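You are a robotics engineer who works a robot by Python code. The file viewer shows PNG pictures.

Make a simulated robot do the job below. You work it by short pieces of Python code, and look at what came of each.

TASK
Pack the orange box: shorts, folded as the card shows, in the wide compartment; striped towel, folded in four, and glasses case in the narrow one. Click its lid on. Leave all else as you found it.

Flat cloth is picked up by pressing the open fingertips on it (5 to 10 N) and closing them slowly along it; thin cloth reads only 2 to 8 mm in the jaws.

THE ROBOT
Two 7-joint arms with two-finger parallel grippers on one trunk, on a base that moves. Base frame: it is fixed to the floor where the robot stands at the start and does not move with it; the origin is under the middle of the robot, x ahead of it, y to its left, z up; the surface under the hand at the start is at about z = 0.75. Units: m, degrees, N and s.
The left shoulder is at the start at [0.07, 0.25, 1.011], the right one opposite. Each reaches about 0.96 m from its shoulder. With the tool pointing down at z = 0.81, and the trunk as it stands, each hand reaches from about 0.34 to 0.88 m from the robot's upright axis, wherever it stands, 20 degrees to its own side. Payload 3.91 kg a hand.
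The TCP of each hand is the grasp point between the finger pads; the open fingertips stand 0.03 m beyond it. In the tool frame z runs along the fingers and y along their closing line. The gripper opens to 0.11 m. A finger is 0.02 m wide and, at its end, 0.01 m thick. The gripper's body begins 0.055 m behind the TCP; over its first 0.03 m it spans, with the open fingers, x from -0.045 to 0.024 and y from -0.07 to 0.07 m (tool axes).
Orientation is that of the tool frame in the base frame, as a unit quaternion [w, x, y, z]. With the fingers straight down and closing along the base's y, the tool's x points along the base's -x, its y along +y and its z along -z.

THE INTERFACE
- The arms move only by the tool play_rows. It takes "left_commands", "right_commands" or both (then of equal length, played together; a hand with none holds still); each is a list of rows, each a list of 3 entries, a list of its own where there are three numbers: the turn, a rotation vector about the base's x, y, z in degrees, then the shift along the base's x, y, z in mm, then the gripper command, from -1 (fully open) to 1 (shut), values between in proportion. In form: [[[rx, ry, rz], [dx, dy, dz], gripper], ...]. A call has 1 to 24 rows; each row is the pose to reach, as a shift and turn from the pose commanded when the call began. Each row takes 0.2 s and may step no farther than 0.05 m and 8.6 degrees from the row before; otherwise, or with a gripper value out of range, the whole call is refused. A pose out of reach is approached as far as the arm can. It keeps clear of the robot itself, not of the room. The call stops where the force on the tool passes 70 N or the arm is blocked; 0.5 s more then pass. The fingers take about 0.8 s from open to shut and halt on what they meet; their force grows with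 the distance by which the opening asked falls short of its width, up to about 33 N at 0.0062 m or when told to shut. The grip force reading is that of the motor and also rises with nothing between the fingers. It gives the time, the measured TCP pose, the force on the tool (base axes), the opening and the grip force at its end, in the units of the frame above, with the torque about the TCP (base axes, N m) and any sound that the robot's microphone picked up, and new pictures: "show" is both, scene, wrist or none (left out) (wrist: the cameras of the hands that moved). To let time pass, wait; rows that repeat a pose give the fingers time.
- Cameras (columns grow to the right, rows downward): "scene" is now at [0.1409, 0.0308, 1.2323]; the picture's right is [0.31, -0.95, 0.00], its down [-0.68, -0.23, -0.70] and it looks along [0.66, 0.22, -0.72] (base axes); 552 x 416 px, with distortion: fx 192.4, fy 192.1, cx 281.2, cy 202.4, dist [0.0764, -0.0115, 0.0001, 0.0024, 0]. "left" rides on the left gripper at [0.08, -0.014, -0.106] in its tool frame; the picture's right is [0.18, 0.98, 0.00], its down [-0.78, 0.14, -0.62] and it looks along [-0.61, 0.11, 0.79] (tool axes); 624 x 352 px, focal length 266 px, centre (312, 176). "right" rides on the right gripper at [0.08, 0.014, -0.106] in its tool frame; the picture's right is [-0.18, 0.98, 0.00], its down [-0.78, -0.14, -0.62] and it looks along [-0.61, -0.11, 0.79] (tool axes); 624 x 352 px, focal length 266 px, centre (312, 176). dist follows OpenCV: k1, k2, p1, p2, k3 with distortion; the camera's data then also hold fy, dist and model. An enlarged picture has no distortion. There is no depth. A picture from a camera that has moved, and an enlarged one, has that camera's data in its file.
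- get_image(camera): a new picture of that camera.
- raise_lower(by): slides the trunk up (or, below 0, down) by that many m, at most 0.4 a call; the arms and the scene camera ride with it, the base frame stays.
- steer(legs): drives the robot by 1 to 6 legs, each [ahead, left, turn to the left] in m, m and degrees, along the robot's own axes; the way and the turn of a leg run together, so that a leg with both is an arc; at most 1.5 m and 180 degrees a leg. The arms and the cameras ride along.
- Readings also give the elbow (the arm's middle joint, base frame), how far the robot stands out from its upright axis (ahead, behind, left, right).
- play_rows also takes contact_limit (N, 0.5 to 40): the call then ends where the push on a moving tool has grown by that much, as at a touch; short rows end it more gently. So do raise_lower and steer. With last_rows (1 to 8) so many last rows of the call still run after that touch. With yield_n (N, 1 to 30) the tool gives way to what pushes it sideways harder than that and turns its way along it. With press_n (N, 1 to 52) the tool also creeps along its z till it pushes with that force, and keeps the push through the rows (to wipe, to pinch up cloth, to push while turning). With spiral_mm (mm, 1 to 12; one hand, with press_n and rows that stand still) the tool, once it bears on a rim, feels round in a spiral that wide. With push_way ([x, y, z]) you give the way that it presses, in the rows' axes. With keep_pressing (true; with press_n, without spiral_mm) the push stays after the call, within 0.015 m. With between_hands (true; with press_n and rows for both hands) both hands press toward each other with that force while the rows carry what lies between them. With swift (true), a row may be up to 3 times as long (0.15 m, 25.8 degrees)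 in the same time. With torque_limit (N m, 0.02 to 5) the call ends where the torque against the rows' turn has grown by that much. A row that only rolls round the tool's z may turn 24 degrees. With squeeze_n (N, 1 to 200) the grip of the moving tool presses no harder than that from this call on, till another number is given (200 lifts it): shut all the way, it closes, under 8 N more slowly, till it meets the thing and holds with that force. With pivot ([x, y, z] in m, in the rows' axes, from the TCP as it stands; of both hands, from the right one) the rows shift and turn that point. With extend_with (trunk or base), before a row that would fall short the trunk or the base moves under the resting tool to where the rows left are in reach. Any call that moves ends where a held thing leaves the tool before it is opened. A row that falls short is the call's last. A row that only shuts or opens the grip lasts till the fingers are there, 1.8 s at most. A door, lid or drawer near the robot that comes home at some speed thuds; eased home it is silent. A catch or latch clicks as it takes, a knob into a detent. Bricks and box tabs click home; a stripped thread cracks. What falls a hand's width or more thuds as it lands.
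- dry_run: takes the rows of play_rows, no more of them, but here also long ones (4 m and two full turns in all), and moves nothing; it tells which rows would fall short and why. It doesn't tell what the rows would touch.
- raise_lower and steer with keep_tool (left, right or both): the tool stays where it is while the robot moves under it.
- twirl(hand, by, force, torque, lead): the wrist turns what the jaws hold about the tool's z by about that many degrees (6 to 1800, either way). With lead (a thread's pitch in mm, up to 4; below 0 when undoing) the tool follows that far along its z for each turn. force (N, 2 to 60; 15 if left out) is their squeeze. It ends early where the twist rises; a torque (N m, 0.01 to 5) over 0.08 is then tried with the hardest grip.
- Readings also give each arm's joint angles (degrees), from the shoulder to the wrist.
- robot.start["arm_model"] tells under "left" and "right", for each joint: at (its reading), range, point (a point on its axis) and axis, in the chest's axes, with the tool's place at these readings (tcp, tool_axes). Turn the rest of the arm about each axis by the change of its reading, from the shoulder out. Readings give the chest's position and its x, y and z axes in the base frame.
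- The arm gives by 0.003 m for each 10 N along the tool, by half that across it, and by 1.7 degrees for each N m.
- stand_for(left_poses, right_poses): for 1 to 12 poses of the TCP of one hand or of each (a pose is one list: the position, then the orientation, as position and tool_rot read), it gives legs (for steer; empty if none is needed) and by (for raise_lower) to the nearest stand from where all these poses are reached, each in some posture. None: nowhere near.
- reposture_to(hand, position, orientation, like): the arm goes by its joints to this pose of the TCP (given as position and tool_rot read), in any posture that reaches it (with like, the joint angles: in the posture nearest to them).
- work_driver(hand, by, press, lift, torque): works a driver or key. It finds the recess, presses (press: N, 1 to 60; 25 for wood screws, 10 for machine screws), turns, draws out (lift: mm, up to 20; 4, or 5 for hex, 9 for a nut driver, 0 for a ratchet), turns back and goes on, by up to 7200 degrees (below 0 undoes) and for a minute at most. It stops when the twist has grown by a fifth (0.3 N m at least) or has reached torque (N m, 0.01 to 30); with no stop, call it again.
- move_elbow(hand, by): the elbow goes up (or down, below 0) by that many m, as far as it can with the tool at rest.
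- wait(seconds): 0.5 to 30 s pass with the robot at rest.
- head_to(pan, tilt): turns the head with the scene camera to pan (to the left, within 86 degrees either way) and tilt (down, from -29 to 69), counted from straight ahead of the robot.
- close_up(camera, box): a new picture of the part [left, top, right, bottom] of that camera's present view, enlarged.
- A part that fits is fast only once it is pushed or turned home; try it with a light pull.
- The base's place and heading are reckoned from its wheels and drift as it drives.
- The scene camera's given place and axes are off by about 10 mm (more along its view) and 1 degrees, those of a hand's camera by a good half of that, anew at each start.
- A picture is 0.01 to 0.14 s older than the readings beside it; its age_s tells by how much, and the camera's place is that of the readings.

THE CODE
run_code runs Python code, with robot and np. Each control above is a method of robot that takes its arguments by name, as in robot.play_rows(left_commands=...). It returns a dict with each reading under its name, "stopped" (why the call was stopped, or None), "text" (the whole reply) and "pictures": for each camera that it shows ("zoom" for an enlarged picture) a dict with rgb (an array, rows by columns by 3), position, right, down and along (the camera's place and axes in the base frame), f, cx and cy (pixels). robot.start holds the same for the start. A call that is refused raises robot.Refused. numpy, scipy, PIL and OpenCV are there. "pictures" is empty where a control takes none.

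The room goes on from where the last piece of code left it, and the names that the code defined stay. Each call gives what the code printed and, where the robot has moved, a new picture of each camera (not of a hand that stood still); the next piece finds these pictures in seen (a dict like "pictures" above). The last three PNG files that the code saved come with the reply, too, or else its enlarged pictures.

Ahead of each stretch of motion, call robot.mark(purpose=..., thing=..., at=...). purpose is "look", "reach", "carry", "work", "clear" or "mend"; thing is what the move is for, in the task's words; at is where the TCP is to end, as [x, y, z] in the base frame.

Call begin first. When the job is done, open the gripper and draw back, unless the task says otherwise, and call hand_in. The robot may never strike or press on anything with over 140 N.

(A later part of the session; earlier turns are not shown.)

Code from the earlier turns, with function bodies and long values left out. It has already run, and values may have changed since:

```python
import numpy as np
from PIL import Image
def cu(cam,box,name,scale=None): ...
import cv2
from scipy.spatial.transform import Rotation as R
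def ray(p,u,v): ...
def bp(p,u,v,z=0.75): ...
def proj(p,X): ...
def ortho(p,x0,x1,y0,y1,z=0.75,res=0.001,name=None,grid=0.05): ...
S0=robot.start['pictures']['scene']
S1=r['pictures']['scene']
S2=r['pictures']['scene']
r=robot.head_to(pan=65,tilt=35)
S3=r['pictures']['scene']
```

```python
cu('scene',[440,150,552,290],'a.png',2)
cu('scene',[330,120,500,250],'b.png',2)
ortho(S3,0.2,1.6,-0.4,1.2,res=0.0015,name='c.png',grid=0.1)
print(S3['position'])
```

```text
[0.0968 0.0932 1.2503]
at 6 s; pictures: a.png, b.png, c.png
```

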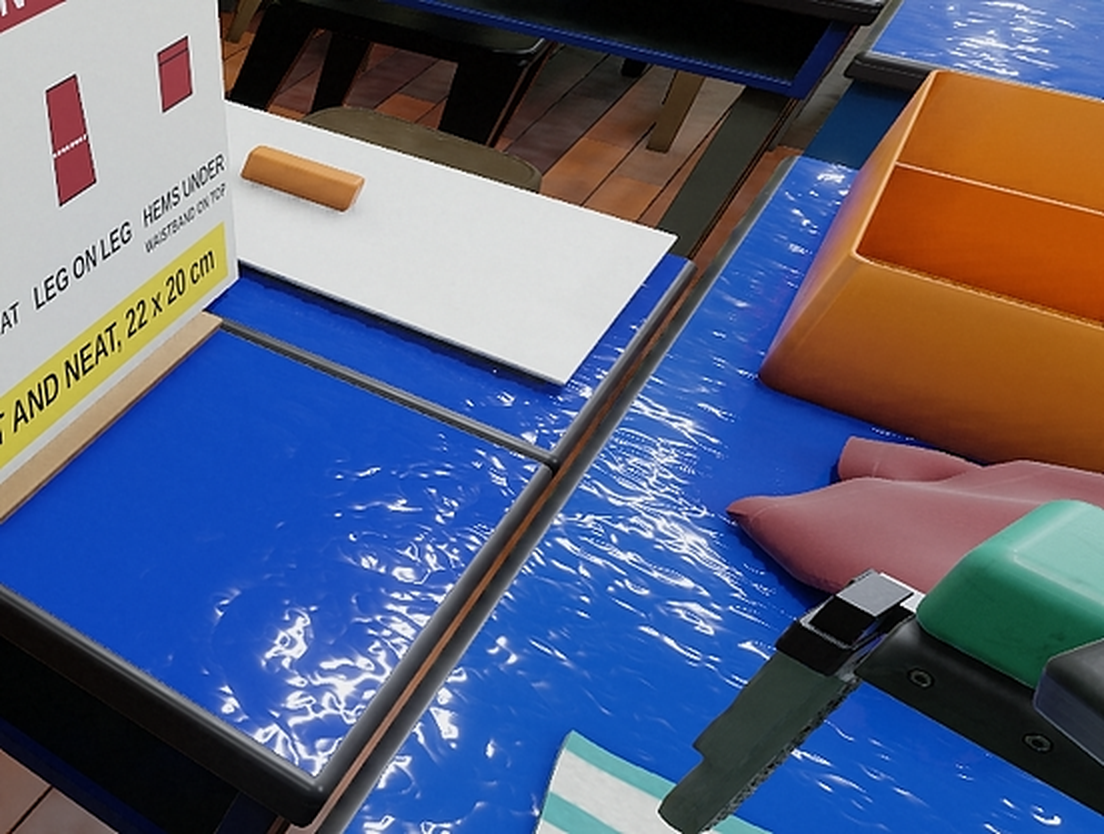

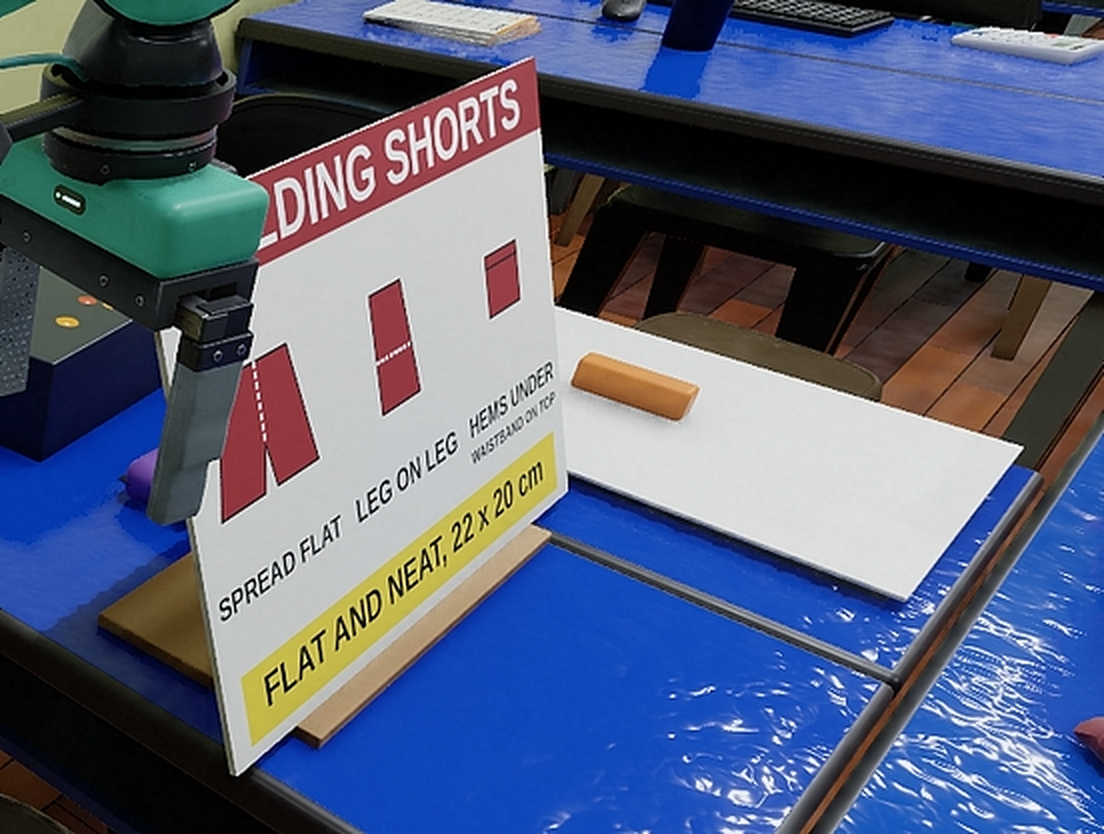

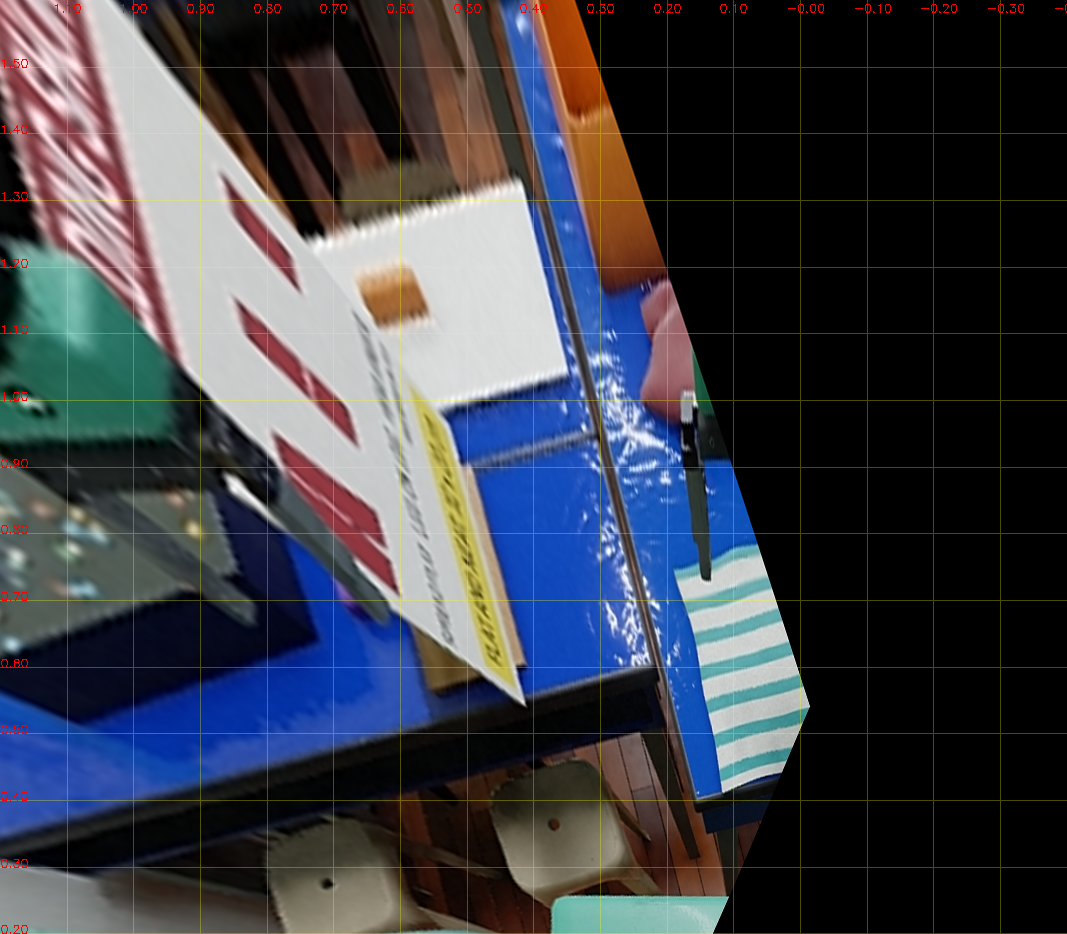

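```python
import time
robot.mark(purpose='look',thing='striped towel',at=[0.539,0.052,0.94])
r=robot.head_to(pan=0,tilt=48)
S4=r['pictures']['scene']; last=r
Image.fromarray(S4['rgb']).resize((1104,832),Image.LANCZOS).save('a.png')
Z=cu('scene',[190,120,390,270],'b.png',2)
ortho(Z,0.35,0.9,-0.25,0.3,res=0.0006,name='c.png',grid=0.05)
print(S4['position'])
```

```text
[0.143  0.0021 1.2286]
at 8 s; pictures: scene, a.png, b.png, c.png
```

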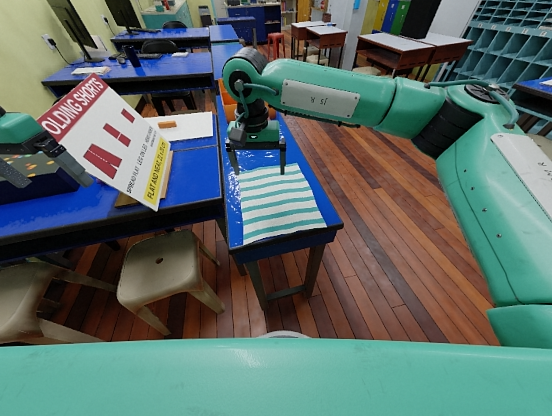

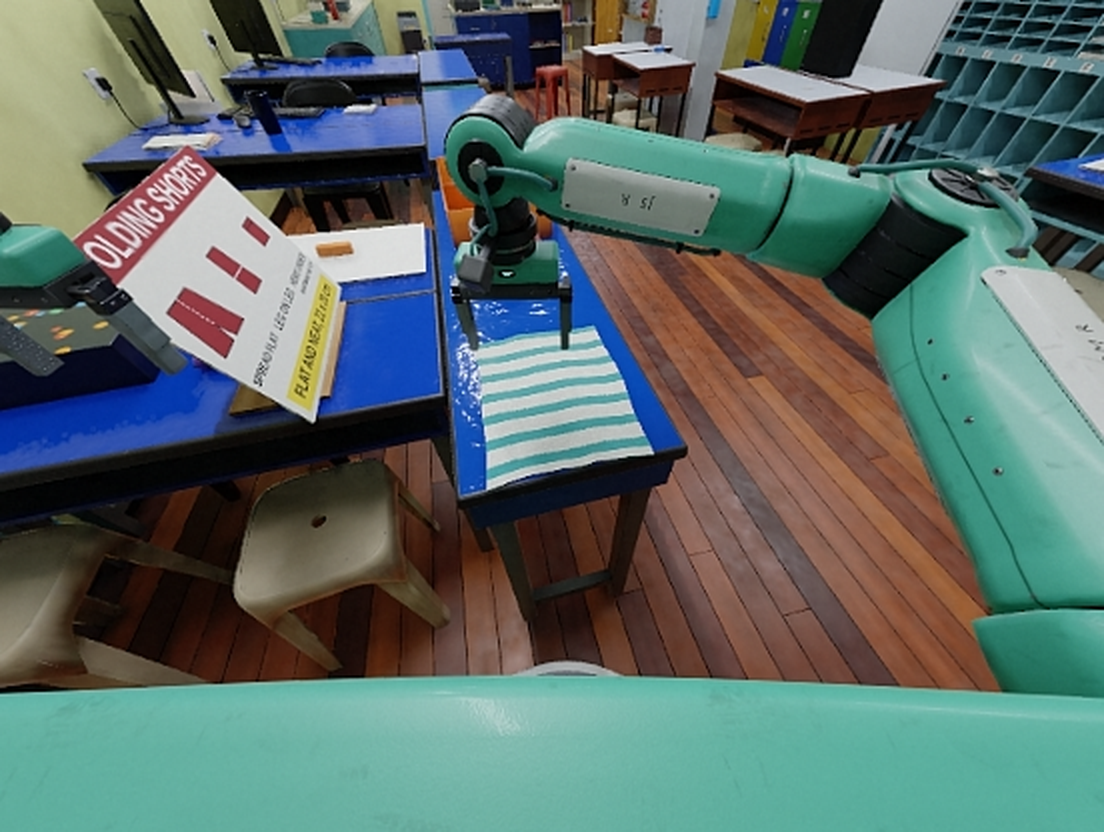

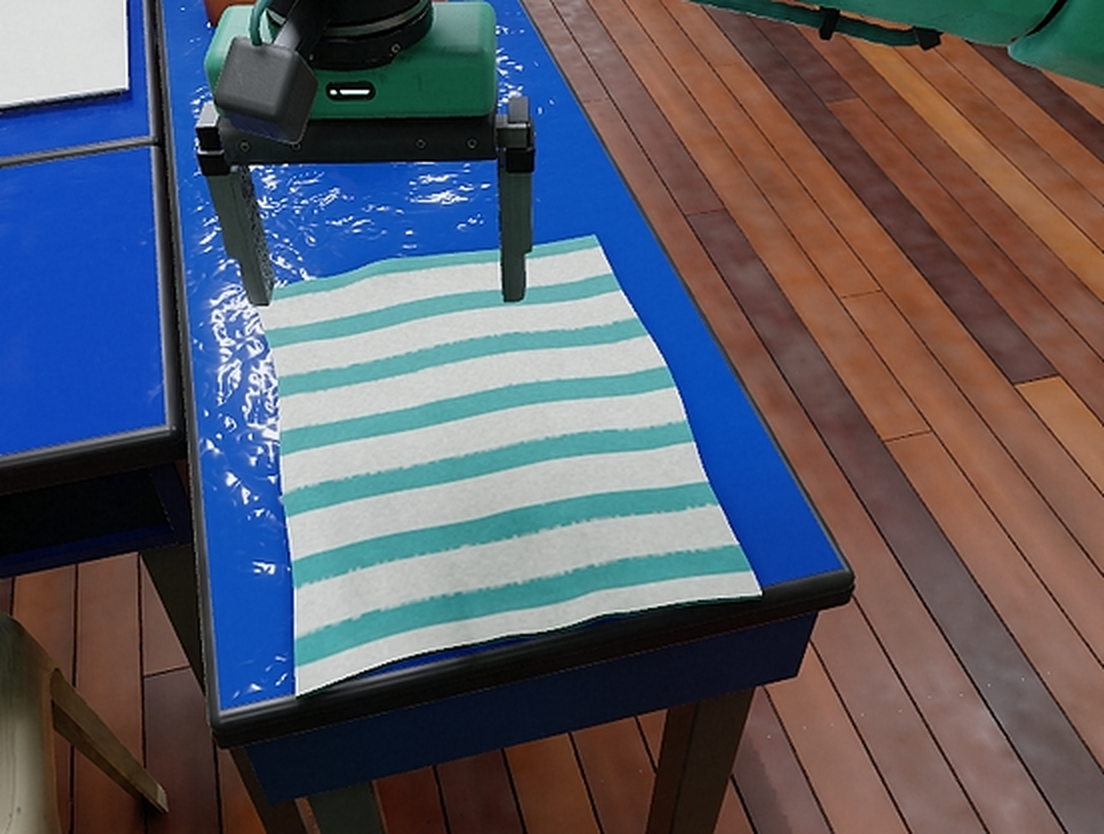

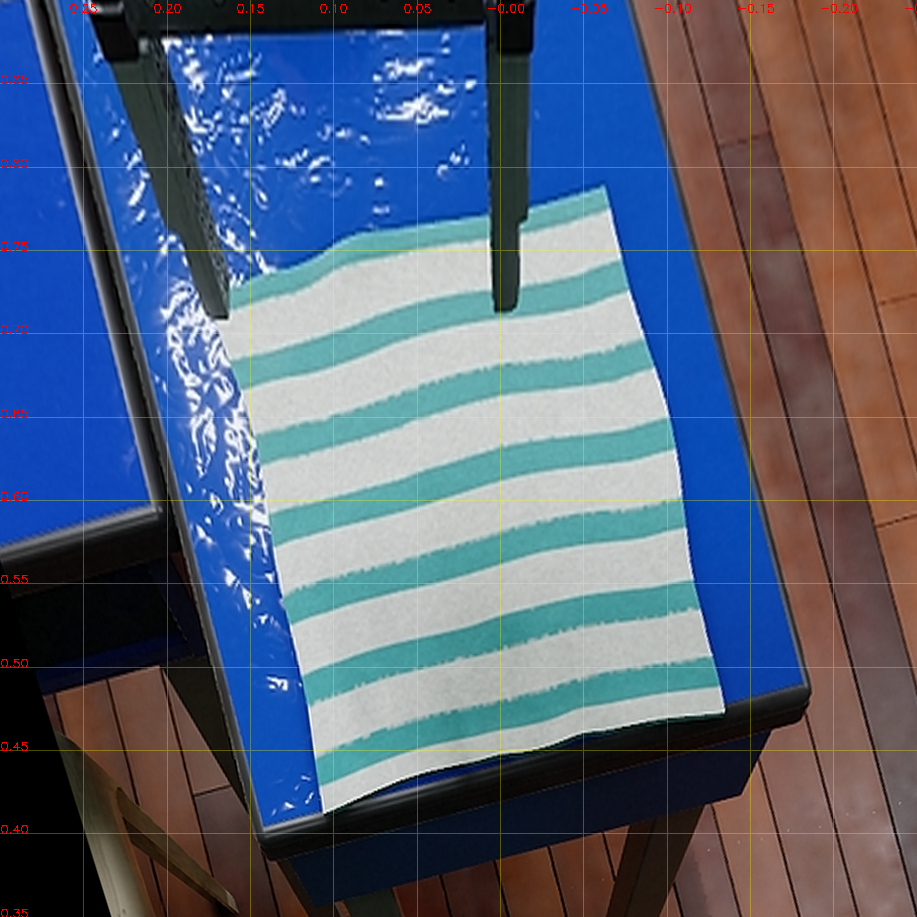

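```python
cu('scene',[235,210,345,260],'a.png',2)
cu('right',[60,0,260,112],'b.png',1.7)
cu('right',[200,120,460,250],'c.png',1.7)
```

```text
at 8 s; pictures: a.png, b.png, c.png
```

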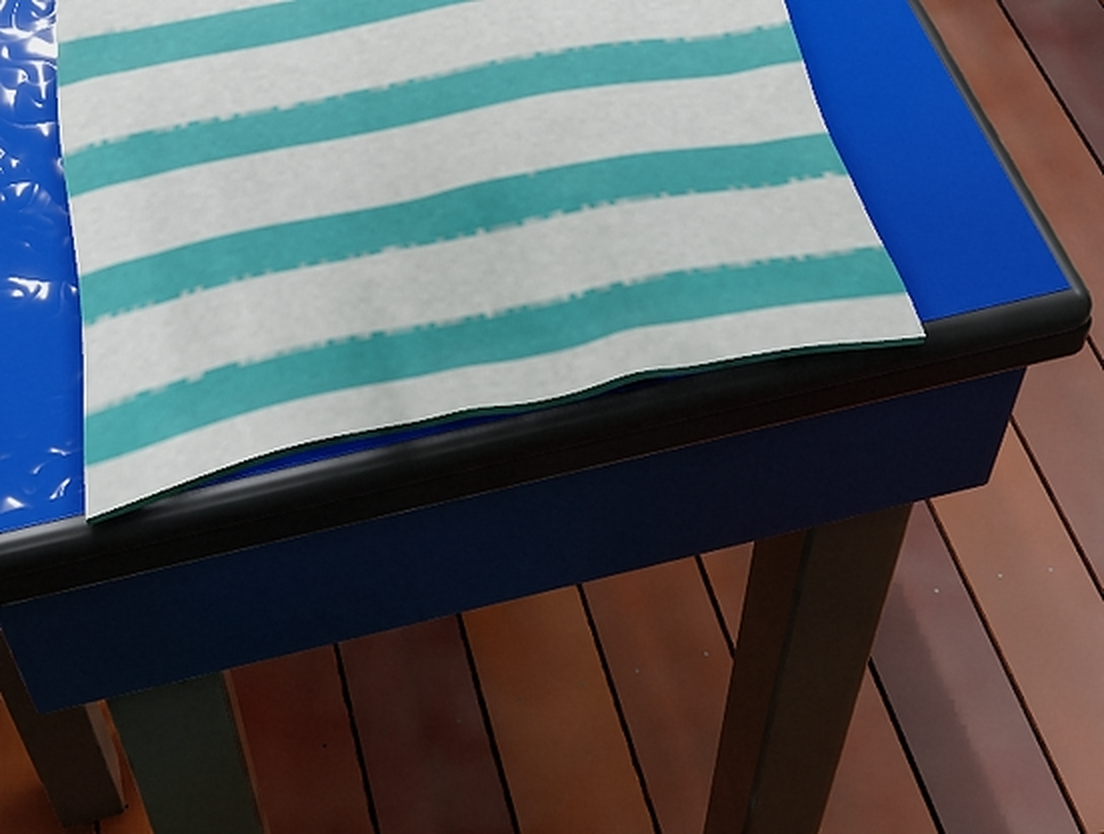

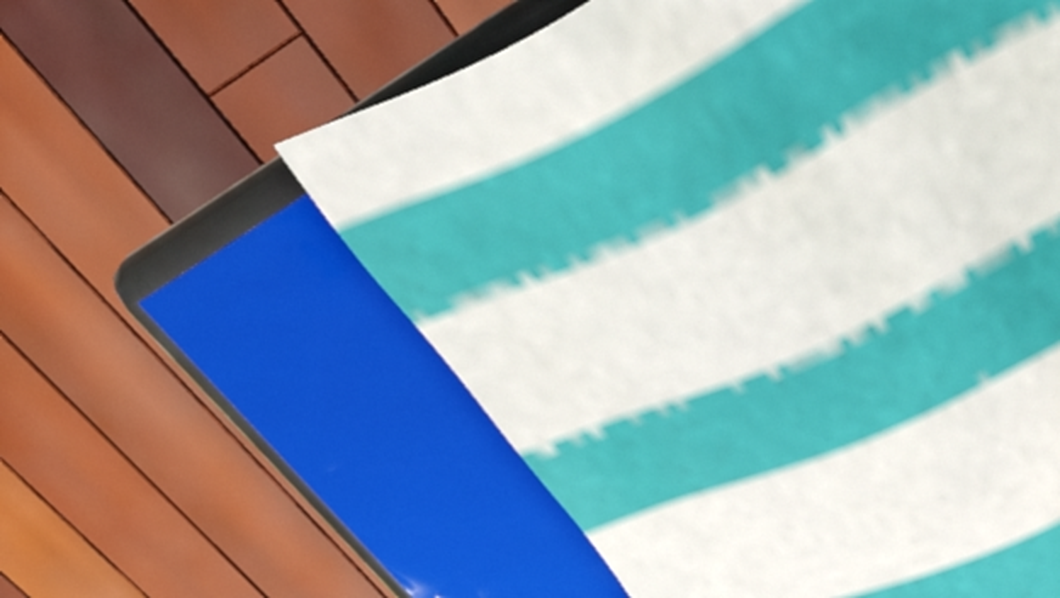

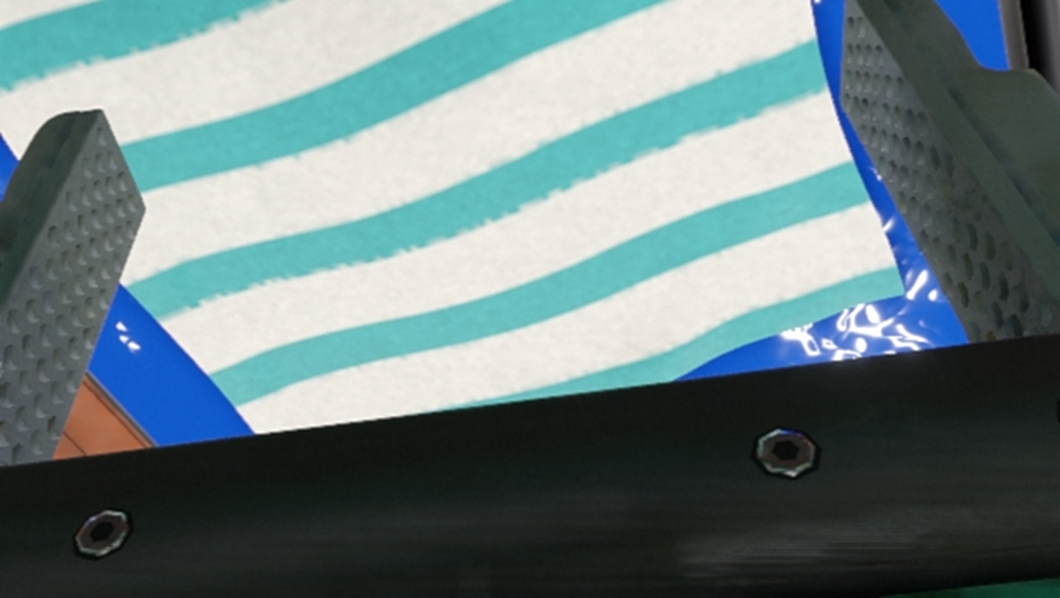

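```python
def Rq(q): return R.from_quat([q[1],q[2],q[3],q[0]])
def qof(Rm):
    q=Rm.as_quat(); return [q[3],q[0],q[1],q[2]]
def tips(st,h):
    p=np.array(st[h+'_position']); M=Rq(st[h+'_tool_rot']).as_matrix(); g=st[h+'_finger_gap']/2
    out=[]
    for s in (-1,1):
        for dx,dy in ((-.01,0),(.01,0),(.01,.01),(-.01,.01)):
            out.append(p+M@np.array([dx,s*(g+dy),0.03]))
    return np.array(out)
def draw(p,pts,name,scale=2,col=(255,0,0),rad=2):
    im=np.array(Image.fromarray(p['rgb']).resize((int(p['rgb'].shape[1]*scale),int(p['rgb'].shape[0]*scale)),Image.LANCZOS))
    for u,v in proj(p,pts):
        if abs(u)<5000 and abs(v)<5000: cv2.circle(im,(int(round((u+.5)*scale-.5)),int(round((v+.5)*scale-.5))),rad,col,-1)
    Image.fromarray(im).save(name)
Z1=cu('scene',[215,130,307,199],'a.png'); draw(Z1,tips(last,'right'),'a.png')
Z2=cu('scene',[0,130,120,220],'b.png'); draw(Z2,tips(last,'left'),'b.png')
g=robot.get_image(camera='right')['pictures']['right']; draw(g,tips(last,'right'),'c.png')
print({a:b for a,b in Z1.items() if a!='rgb'})
print({a:b for a,b in Z2.items() if a!='rgb'})
```

```text
{'position': array([0.143 , 0.0021, 1.2286]), 'right': array([-0.0005, -1.    ,  0.0017]), 'down': array([-0.746 , -0.0008, -0.6659]), 'along': array([ 0.6659, -0.0016, -0.746 ]), 'f': 1160.2, 'cx': 396.8, 'cy': 435.2, 'age_s': 0.107}
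{'position': array([0.143 , 0.0021, 1.2286]), 'right': array([-0.0005, -1.    ,  0.0017]), 'down': array([-0.746 , -0.0008, -0.6659]), 'along': array([ 0.6659, -0.0016, -0.746 ]), 'f': 931.9, 'cx': 1273.8, 'cy': 335.2, 'age_s': 0.107}
at 8 s; pictures: a.png, b.png, c.png
```

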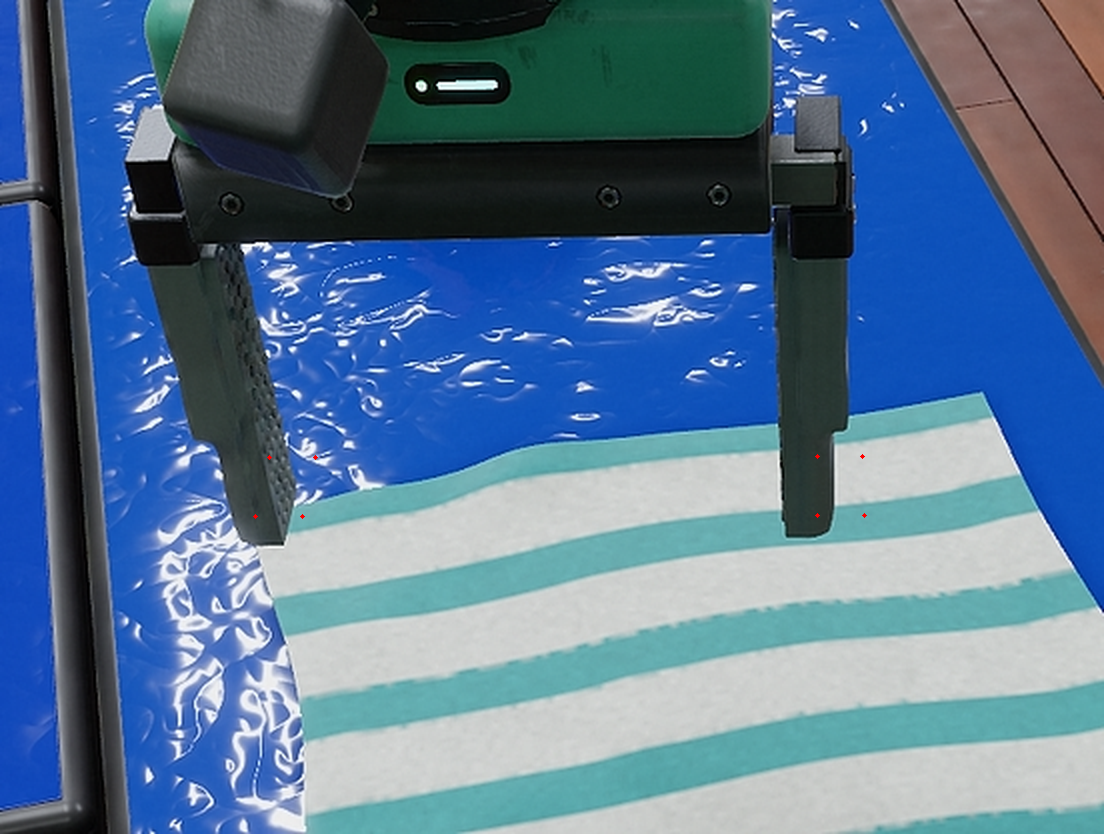

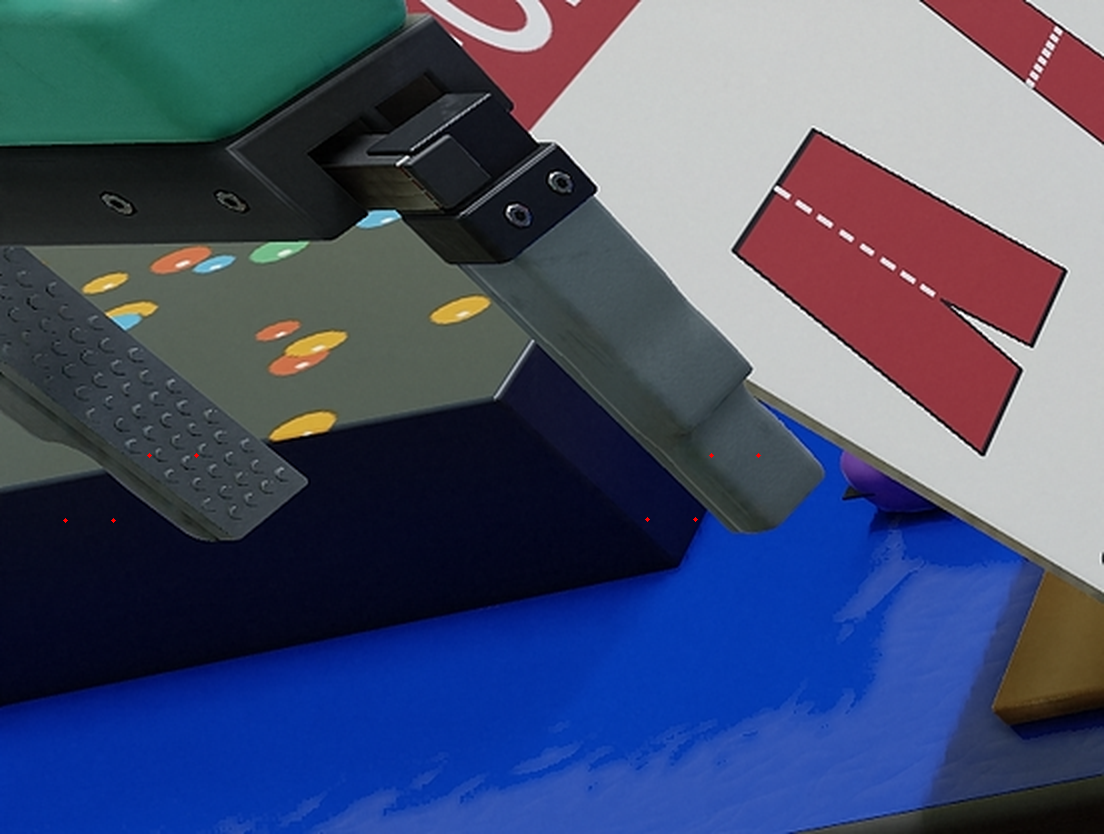

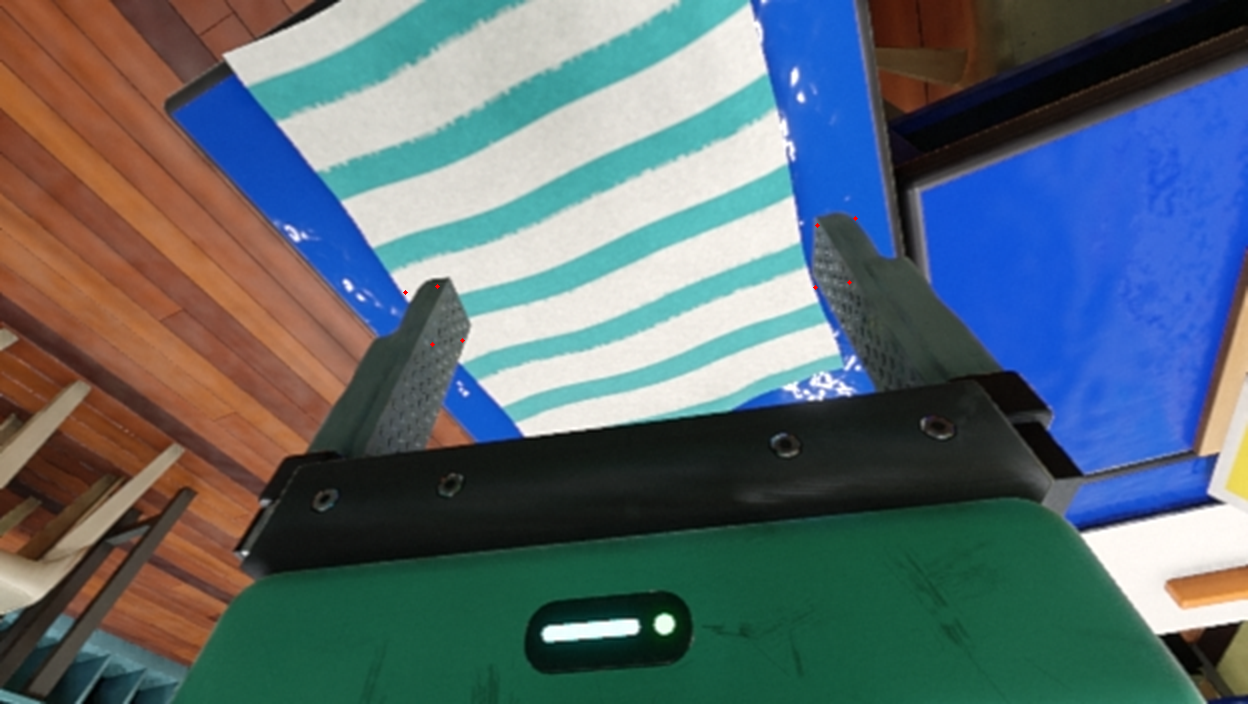

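```python
from scipy.optimize import least_squares
def corr(p,x):
    M=np.array([p['right'],p['down'],p['along']]).T
    U,_,Vt=np.linalg.svd(M); M=U@Vt
    q=dict(p); M2=M@R.from_rotvec(x[3:6]).as_matrix()
    q['position']=np.array(p['position'])+M@x[:3]; q['right'],q['down'],q['along']=M2.T
    return q
def toolpt(st,h,v): return np.array(st[h+'_position'])+Rq(st[h+'_tool_rot']).apply(v)
def un(u,s=2): return (np.array(u,float)+.5)/s-.5
def strip(p): return {k:v for k,v in p.items() if k!='rgb'}
OBS=[(strip(Z1),toolpt(last,'right',[.01,.055,.03]),un([286,545])),
     (strip(Z1),toolpt(last,'right',[.01,-.055,.03]),un([785,538])),
     (strip(Z2),toolpt(last,'left',[.01,.055,.03]),un([240,541])),
     (strip(Z2),toolpt(last,'left',[-.01,.055,.03]),un([310,483])),
     (strip(Z2),toolpt(last,'left',[.01,-.065,.03]),un([772,535])),
     (strip(Z2),toolpt(last,'left',[-.01,-.065,.03]),un([830,474]))]
sift=cv2.SIFT_create(nfeatures=4000,contrastThreshold=0.02)
def feats(p):
    g=cv2.cvtColor(cv2.resize(p['rgb'],None,fx=2,fy=2,interpolation=cv2.INTER_CUBIC),cv2.COLOR_RGB2GRAY)
    k,d=sift.detectAndCompute(g,None); return un([x.pt for x in k]),d
def nrm(p,uv):
    K=np.array([[p['f'],0,p['cx']],[0,p.get('fy',p['f']),p['cy']],[0,0,1]])
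    d=np.array(p['dist'],float) if p.get('dist') is not None else np.zeros(5)
    x=cv2.undistortPointsIter(np.array(uv,float).reshape(-1,1,2),K,d,None,None,(3,100,1e-9))[:,0]
    x=np.c_[x,np.ones(len(x))]; return x/np.linalg.norm(x,axis=1)[:,None]
def axes(p): return np.array([p['right'],p['down'],p['along']])
def match(a,b):
    ka,da=feats(a); kb,db=feats(b)
    m=cv2.BFMatcher().knnMatch(da,db,k=2); m=[x for x,y in m if x.distance<0.75*y.distance]
    return nrm(a,ka[[x.queryIdx for x in m]]),nrm(b,kb[[x.trainIdx for x in m]])
def epi(a,b,na,nb):
    da=na@axes(a); db=nb@axes(b); t=np.array(b['position'])-np.array(a['position']); t/=np.linalg.norm(t)
    n=np.cross(t,da); n/=np.linalg.norm(n,axis=1)[:,None]
    return (n*db).sum(1)
PAIRS=[]
for a,b in ((S0,S4),(S0,S3),(S4,S1),(S1,S2),(S4,S3),(S0,S1)):
    na,nb=match(a,b); e=epi(a,b,na,nb); ok=(abs(e)<0.03)&(((na@axes(a))*(nb@axes(b))).sum(1)>0.93)
    print(len(e),ok.sum(),np.median(abs(e[ok]))); PAIRS.append((strip(a),strip(b),na[ok],nb[ok]))
def resid(x,w=1):
    r=[x[:3]/0.012,x[3:]/0.017]
    for p,X,uv in OBS:
        q=corr(p,x); d=np.linalg.norm(X-q['position'])
        r.append((nrm(q,[uv])[0]@axes(q)-(X-q['position'])/d)*d/0.003)
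    for a,b,na,nb in PAIRS:
        e=epi(corr(a,x),corr(b,x),na,nb)/0.002
        r.append(w*0.3*np.sign(e)*np.sqrt(np.log1p(e*e)))
    return np.concatenate(r)
for w in (0,1):
    s=least_squares(resid,np.zeros(6),args=(w,)); print(s.x[:3],np.degrees(s.x[3:]),resid(s.x)[6:6+3*len(OBS)]*3)
XS=s.x
for a,b,na,nb in PAIRS: print(np.median(abs(epi(corr(a,XS),corr(b,XS),na,nb))))
```

```text
455 378 0.00573262946818183
178 74 0.015426785342103566
108 27 0.01704110087319549
162 101 0.010886800824201709
119 35 0.015421841905888078
102 27 0.008671050171870476
[ 0.011  -0.0001 -0.0207] [ 0.221  -0.5148  0.0853] [-0.8424  1.5793 -0.4575  0.1446  0.4261  0.1802  0.6209 -0.8073 -0.8177 -0.2206 -0.4091 -0.9846  0.5788 -0.0117  0.5863  0.5772 -0.0875  0.52  ]
[ 0.0149  0.0036 -0.0142] [ 0.3584 -1.2387  0.6742] [-2.2275  2.3615 -1.8304 -1.9731  2.1764 -2.3215  2.0595 -0.4922  1.2705  1.1844 -0.0961  1.1662  1.5701 -0.3038  1.2354  1.5143 -0.3557  1.2112]
0.0007472111982061436
0.0009488289387321047
0.0016949120080834157
0.0018611704806646145
0.0012813711876862866
0.001163102858078524
at 8 s; pictures: none, as the robot has not moved
```

```python
ortho(corr(Z,XS),0.35,0.9,-0.25,0.3,res=0.0006,name='a.png',grid=0.05)
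ortho(g,0.35,0.9,-0.25,0.3,res=0.0006,name='b.png',grid=0.05)
gl=robot.get_image(camera='left')['pictures']['left']; draw(gl,tips(last,'left'),'c.png')
```

```text
at 8 s; pictures: a.png, b.png, c.png
```

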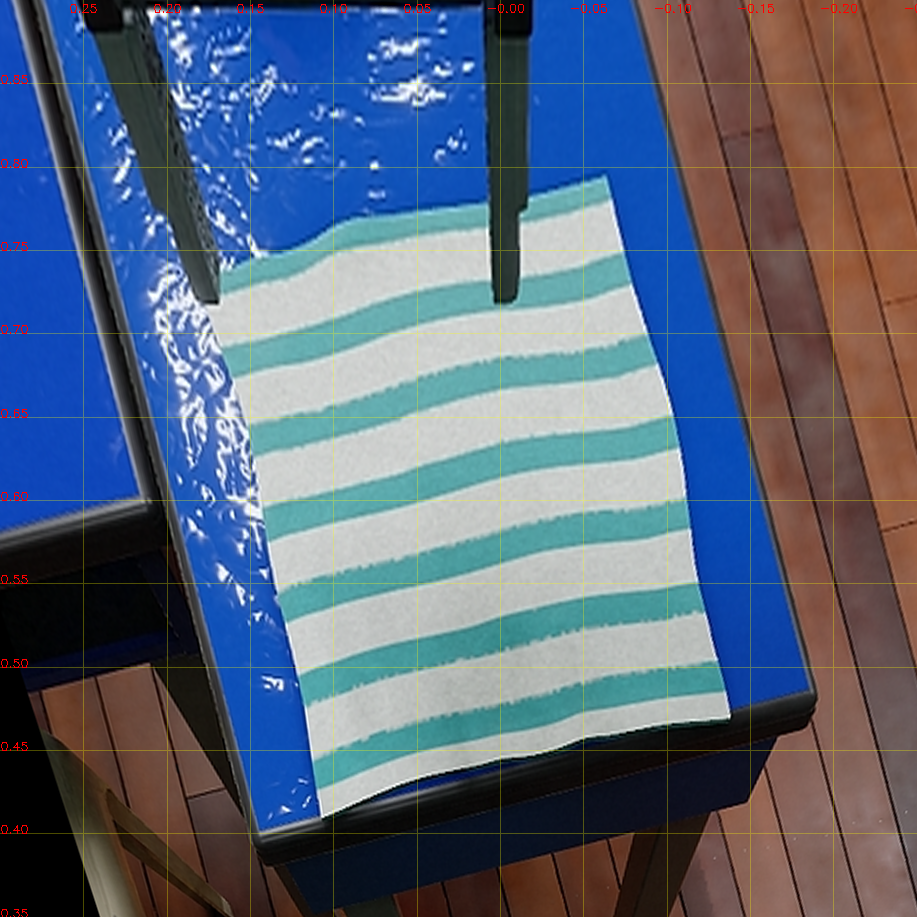

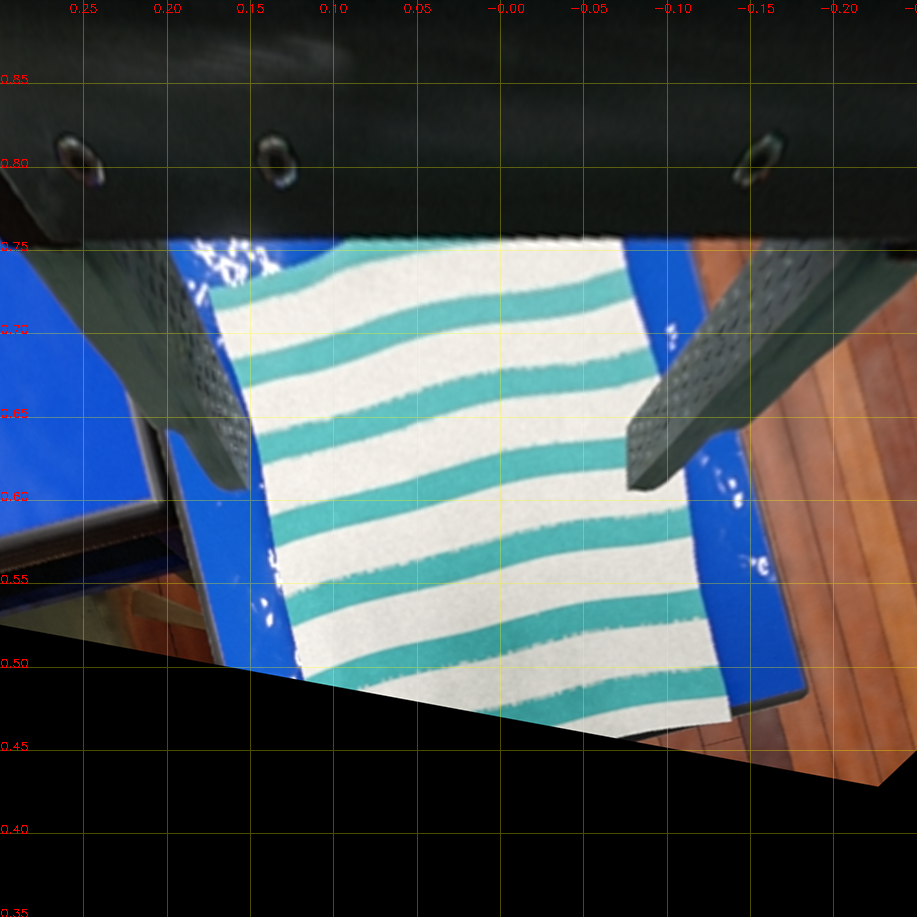

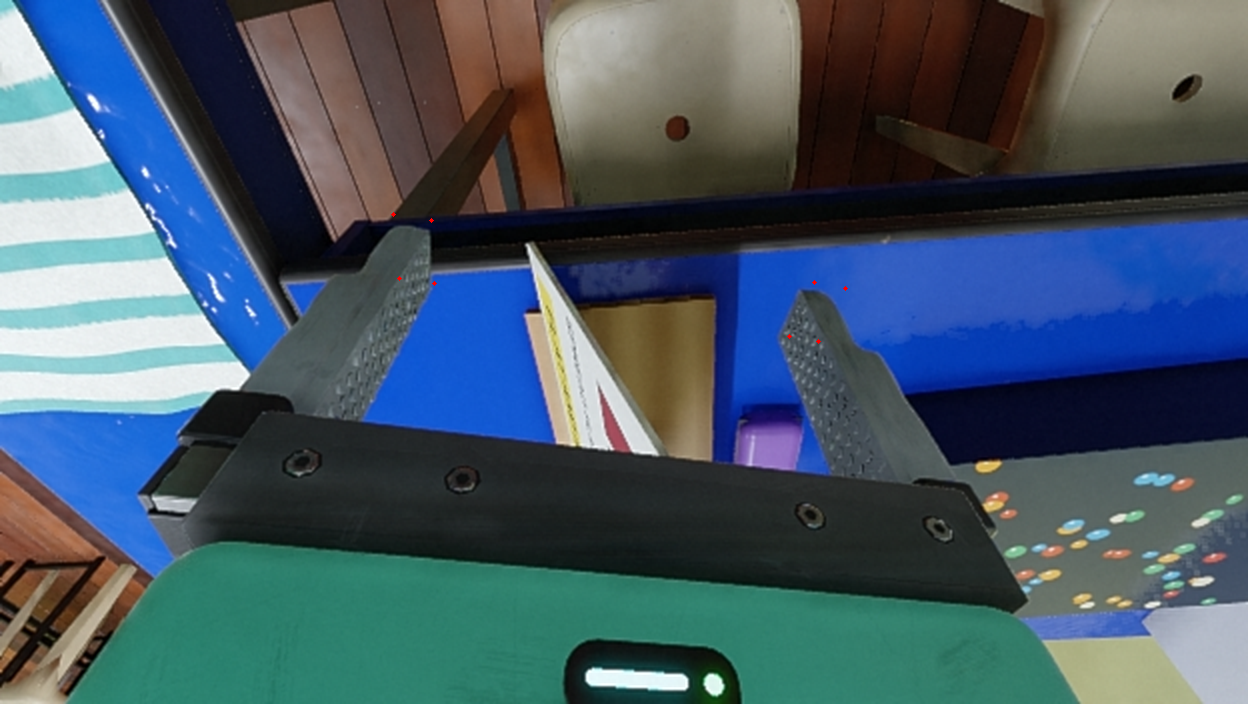

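```python
TH=np.radians(14.7); U=np.array([np.cos(TH),np.sin(TH),0]); W=np.array([-np.sin(TH),np.cos(TH),0]); ZZ=np.array([0,0,1.])
def uw(X): X=np.array(X); return np.array([X@U,X@W,X[2]])
def xy(u,w,z): return u*U+w*W+z*ZZ
c0=corr(S0,XS); c3=corr(S3,XS); c4=corr(S4,XS)
def show(p,box,name,s=8):
    im=Image.fromarray(p['rgb']).crop(box).resize(((box[2]-box[0])*s,(box[3]-box[1])*s),Image.BICUBIC); im.save(name)
show(S0,(220,70,360,180),'a.png'); show(S3,(430,140,552,260),'b.png'); show(S0,(140,60,260,210),'c.png',6)
print(uw(bp(c4,229,249)),uw(bp(c4,343,224)))
```

```text
[0.4212 0.0402 0.75  ] [ 0.4161 -0.3036  0.75  ]
at 8 s; pictures: a.png, b.png, c.png
```

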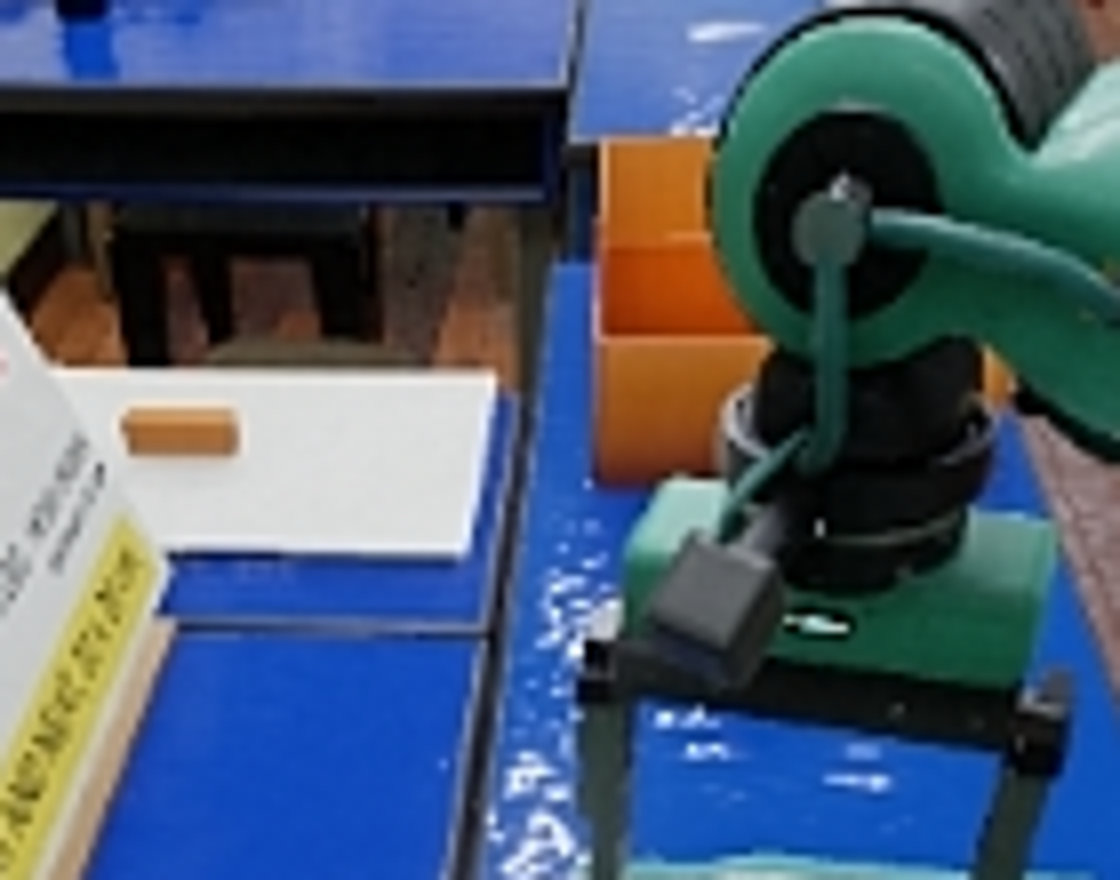

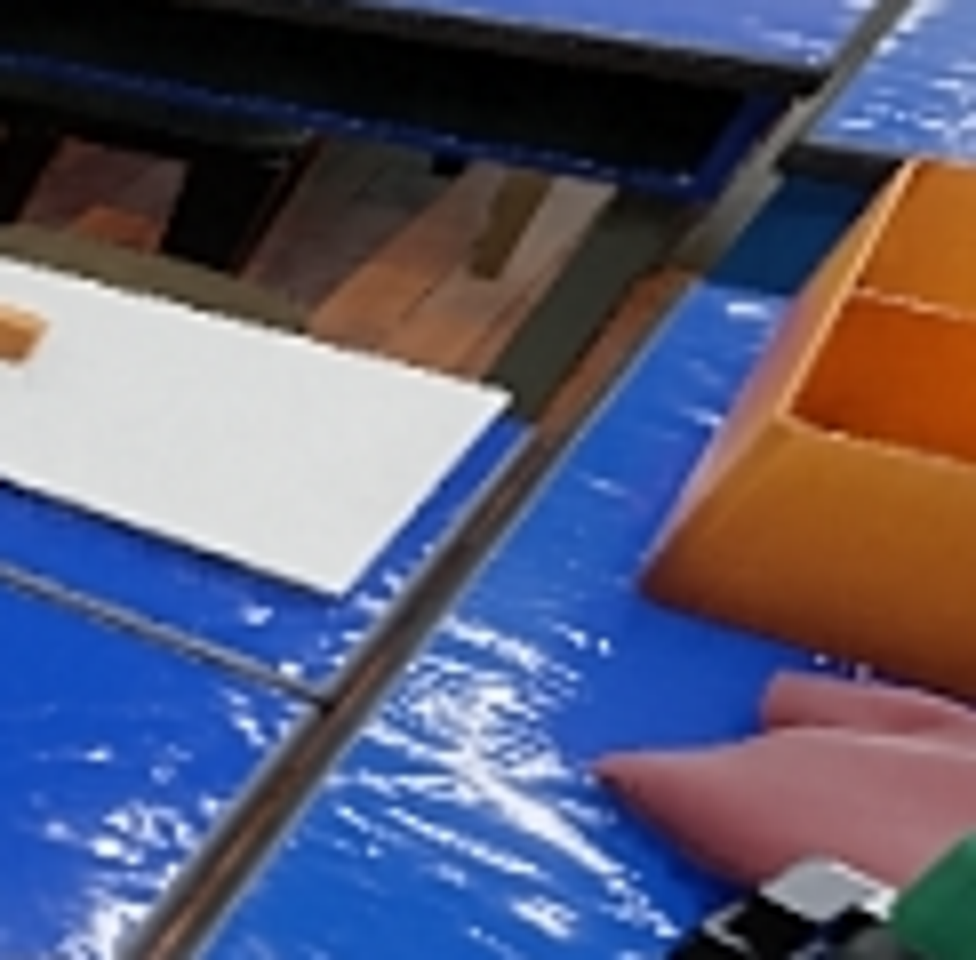

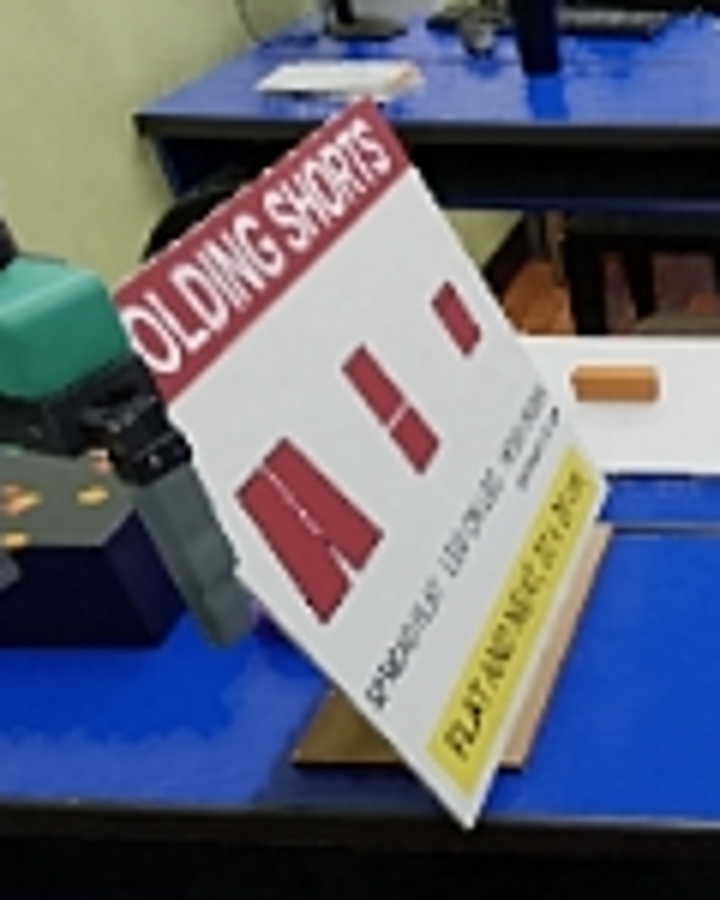

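```python
def px(box,u,v,s=8): return (box[0]+(u+.5)/s-.5, box[1]+(v+.5)/s-.5)
def tri(obs):
    A=np.zeros((3,3)); b=np.zeros(3)
    for p,uv in obs:
        d=ray(p,*uv); M=np.eye(3)-np.outer(d,d); A+=M; b+=M@np.array(p['position'])
    return np.linalg.solve(A,b)
def hit(p,uv,n,c):
    d=ray(p,*uv); o=np.array(p['position']); return o+d*(c-o@n)/(d@n)
b0=(220,70); b3=(430,140)
for c,b,pts in ((c0,b0,[(598,487),(598,338),(602,248),(602,140),(553,265),(465,553),(497,373)]),(c3,b3,[(640,590),(780,417),(855,287),(910,160),(700,283),(343,593),(513,397)])):
    B=bp(c,*px(b,*pts[0])); print('box bottom',uw(B))
    T=hit(c,px(b,*pts[1]),U,B@U); print('top',uw(T))
    print('div',uw(bp(c,*px(b,*pts[2]),T[2])),uw(bp(c,*px(b,*pts[2]),T[2]-.01)),'far',uw(bp(c,*px(b,*pts[3]),T[2])))
    print('table far',uw(bp(c,*px(b,*pts[4]))),'lid',uw(bp(c,*px(b,*pts[5]),.76)),uw(bp(c,*px(b,*pts[6]),.76)))
print('card near bottom',uw(tri([(c0,px((140,60),470,828,6)),(gl,un([527,243]))])))
print('card base',uw(bp(c0,*px((140,60),520,770,6))),uw(bp(c0,*px((140,60),610,530,6))),uw(bp(c0,*px((140,60),293,766,6))))
print('card far top',uw(tri([(c0,px((140,60),366,97,6)),(c3,(409.5,128.5))])),'far bottom',uw(tri([(c0,px((140,60),607,485,6)),(c3,(413.5,194.5))])))
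print('card near top',uw(hit(c4,(37.5,120),U,0.63)))
```

```text
box bottom [ 1.1735 -0.0108  0.75  ]
top [ 1.1735 -0.0078  0.8474]
div [ 1.3336 -0.0067  0.8474] [ 1.3642 -0.0063  0.8374] far [ 1.5765 -0.001   0.8474]
table far [1.5914 0.0388 0.75  ] lid [1.0595 0.0719 0.76  ] [1.3389 0.0704 0.76  ]
box bottom [ 1.1777 -0.0081  0.75  ]
top [ 1.1777 -0.0064  0.8457]
div [ 1.3608 -0.006   0.8457] [ 1.391  -0.0072  0.8357] far [1.5822 0.0005 0.8457]
table far [1.6008 0.0367 0.75  ] lid [1.061  0.0715 0.76  ] [1.3347 0.069  0.76  ]
card near bottom [0.6097 0.2489 0.7652]
card base [0.6809 0.2412 0.75  ] [0.9801 0.2465 0.75  ] [0.6777 0.3883 0.75  ]
card far top [0.9741 0.3456 1.0456] far bottom [1.0792 0.2721 0.7404]
card near top [0.63   0.3279 1.0511]
at 8 s; pictures: none, as the robot has not moved
```

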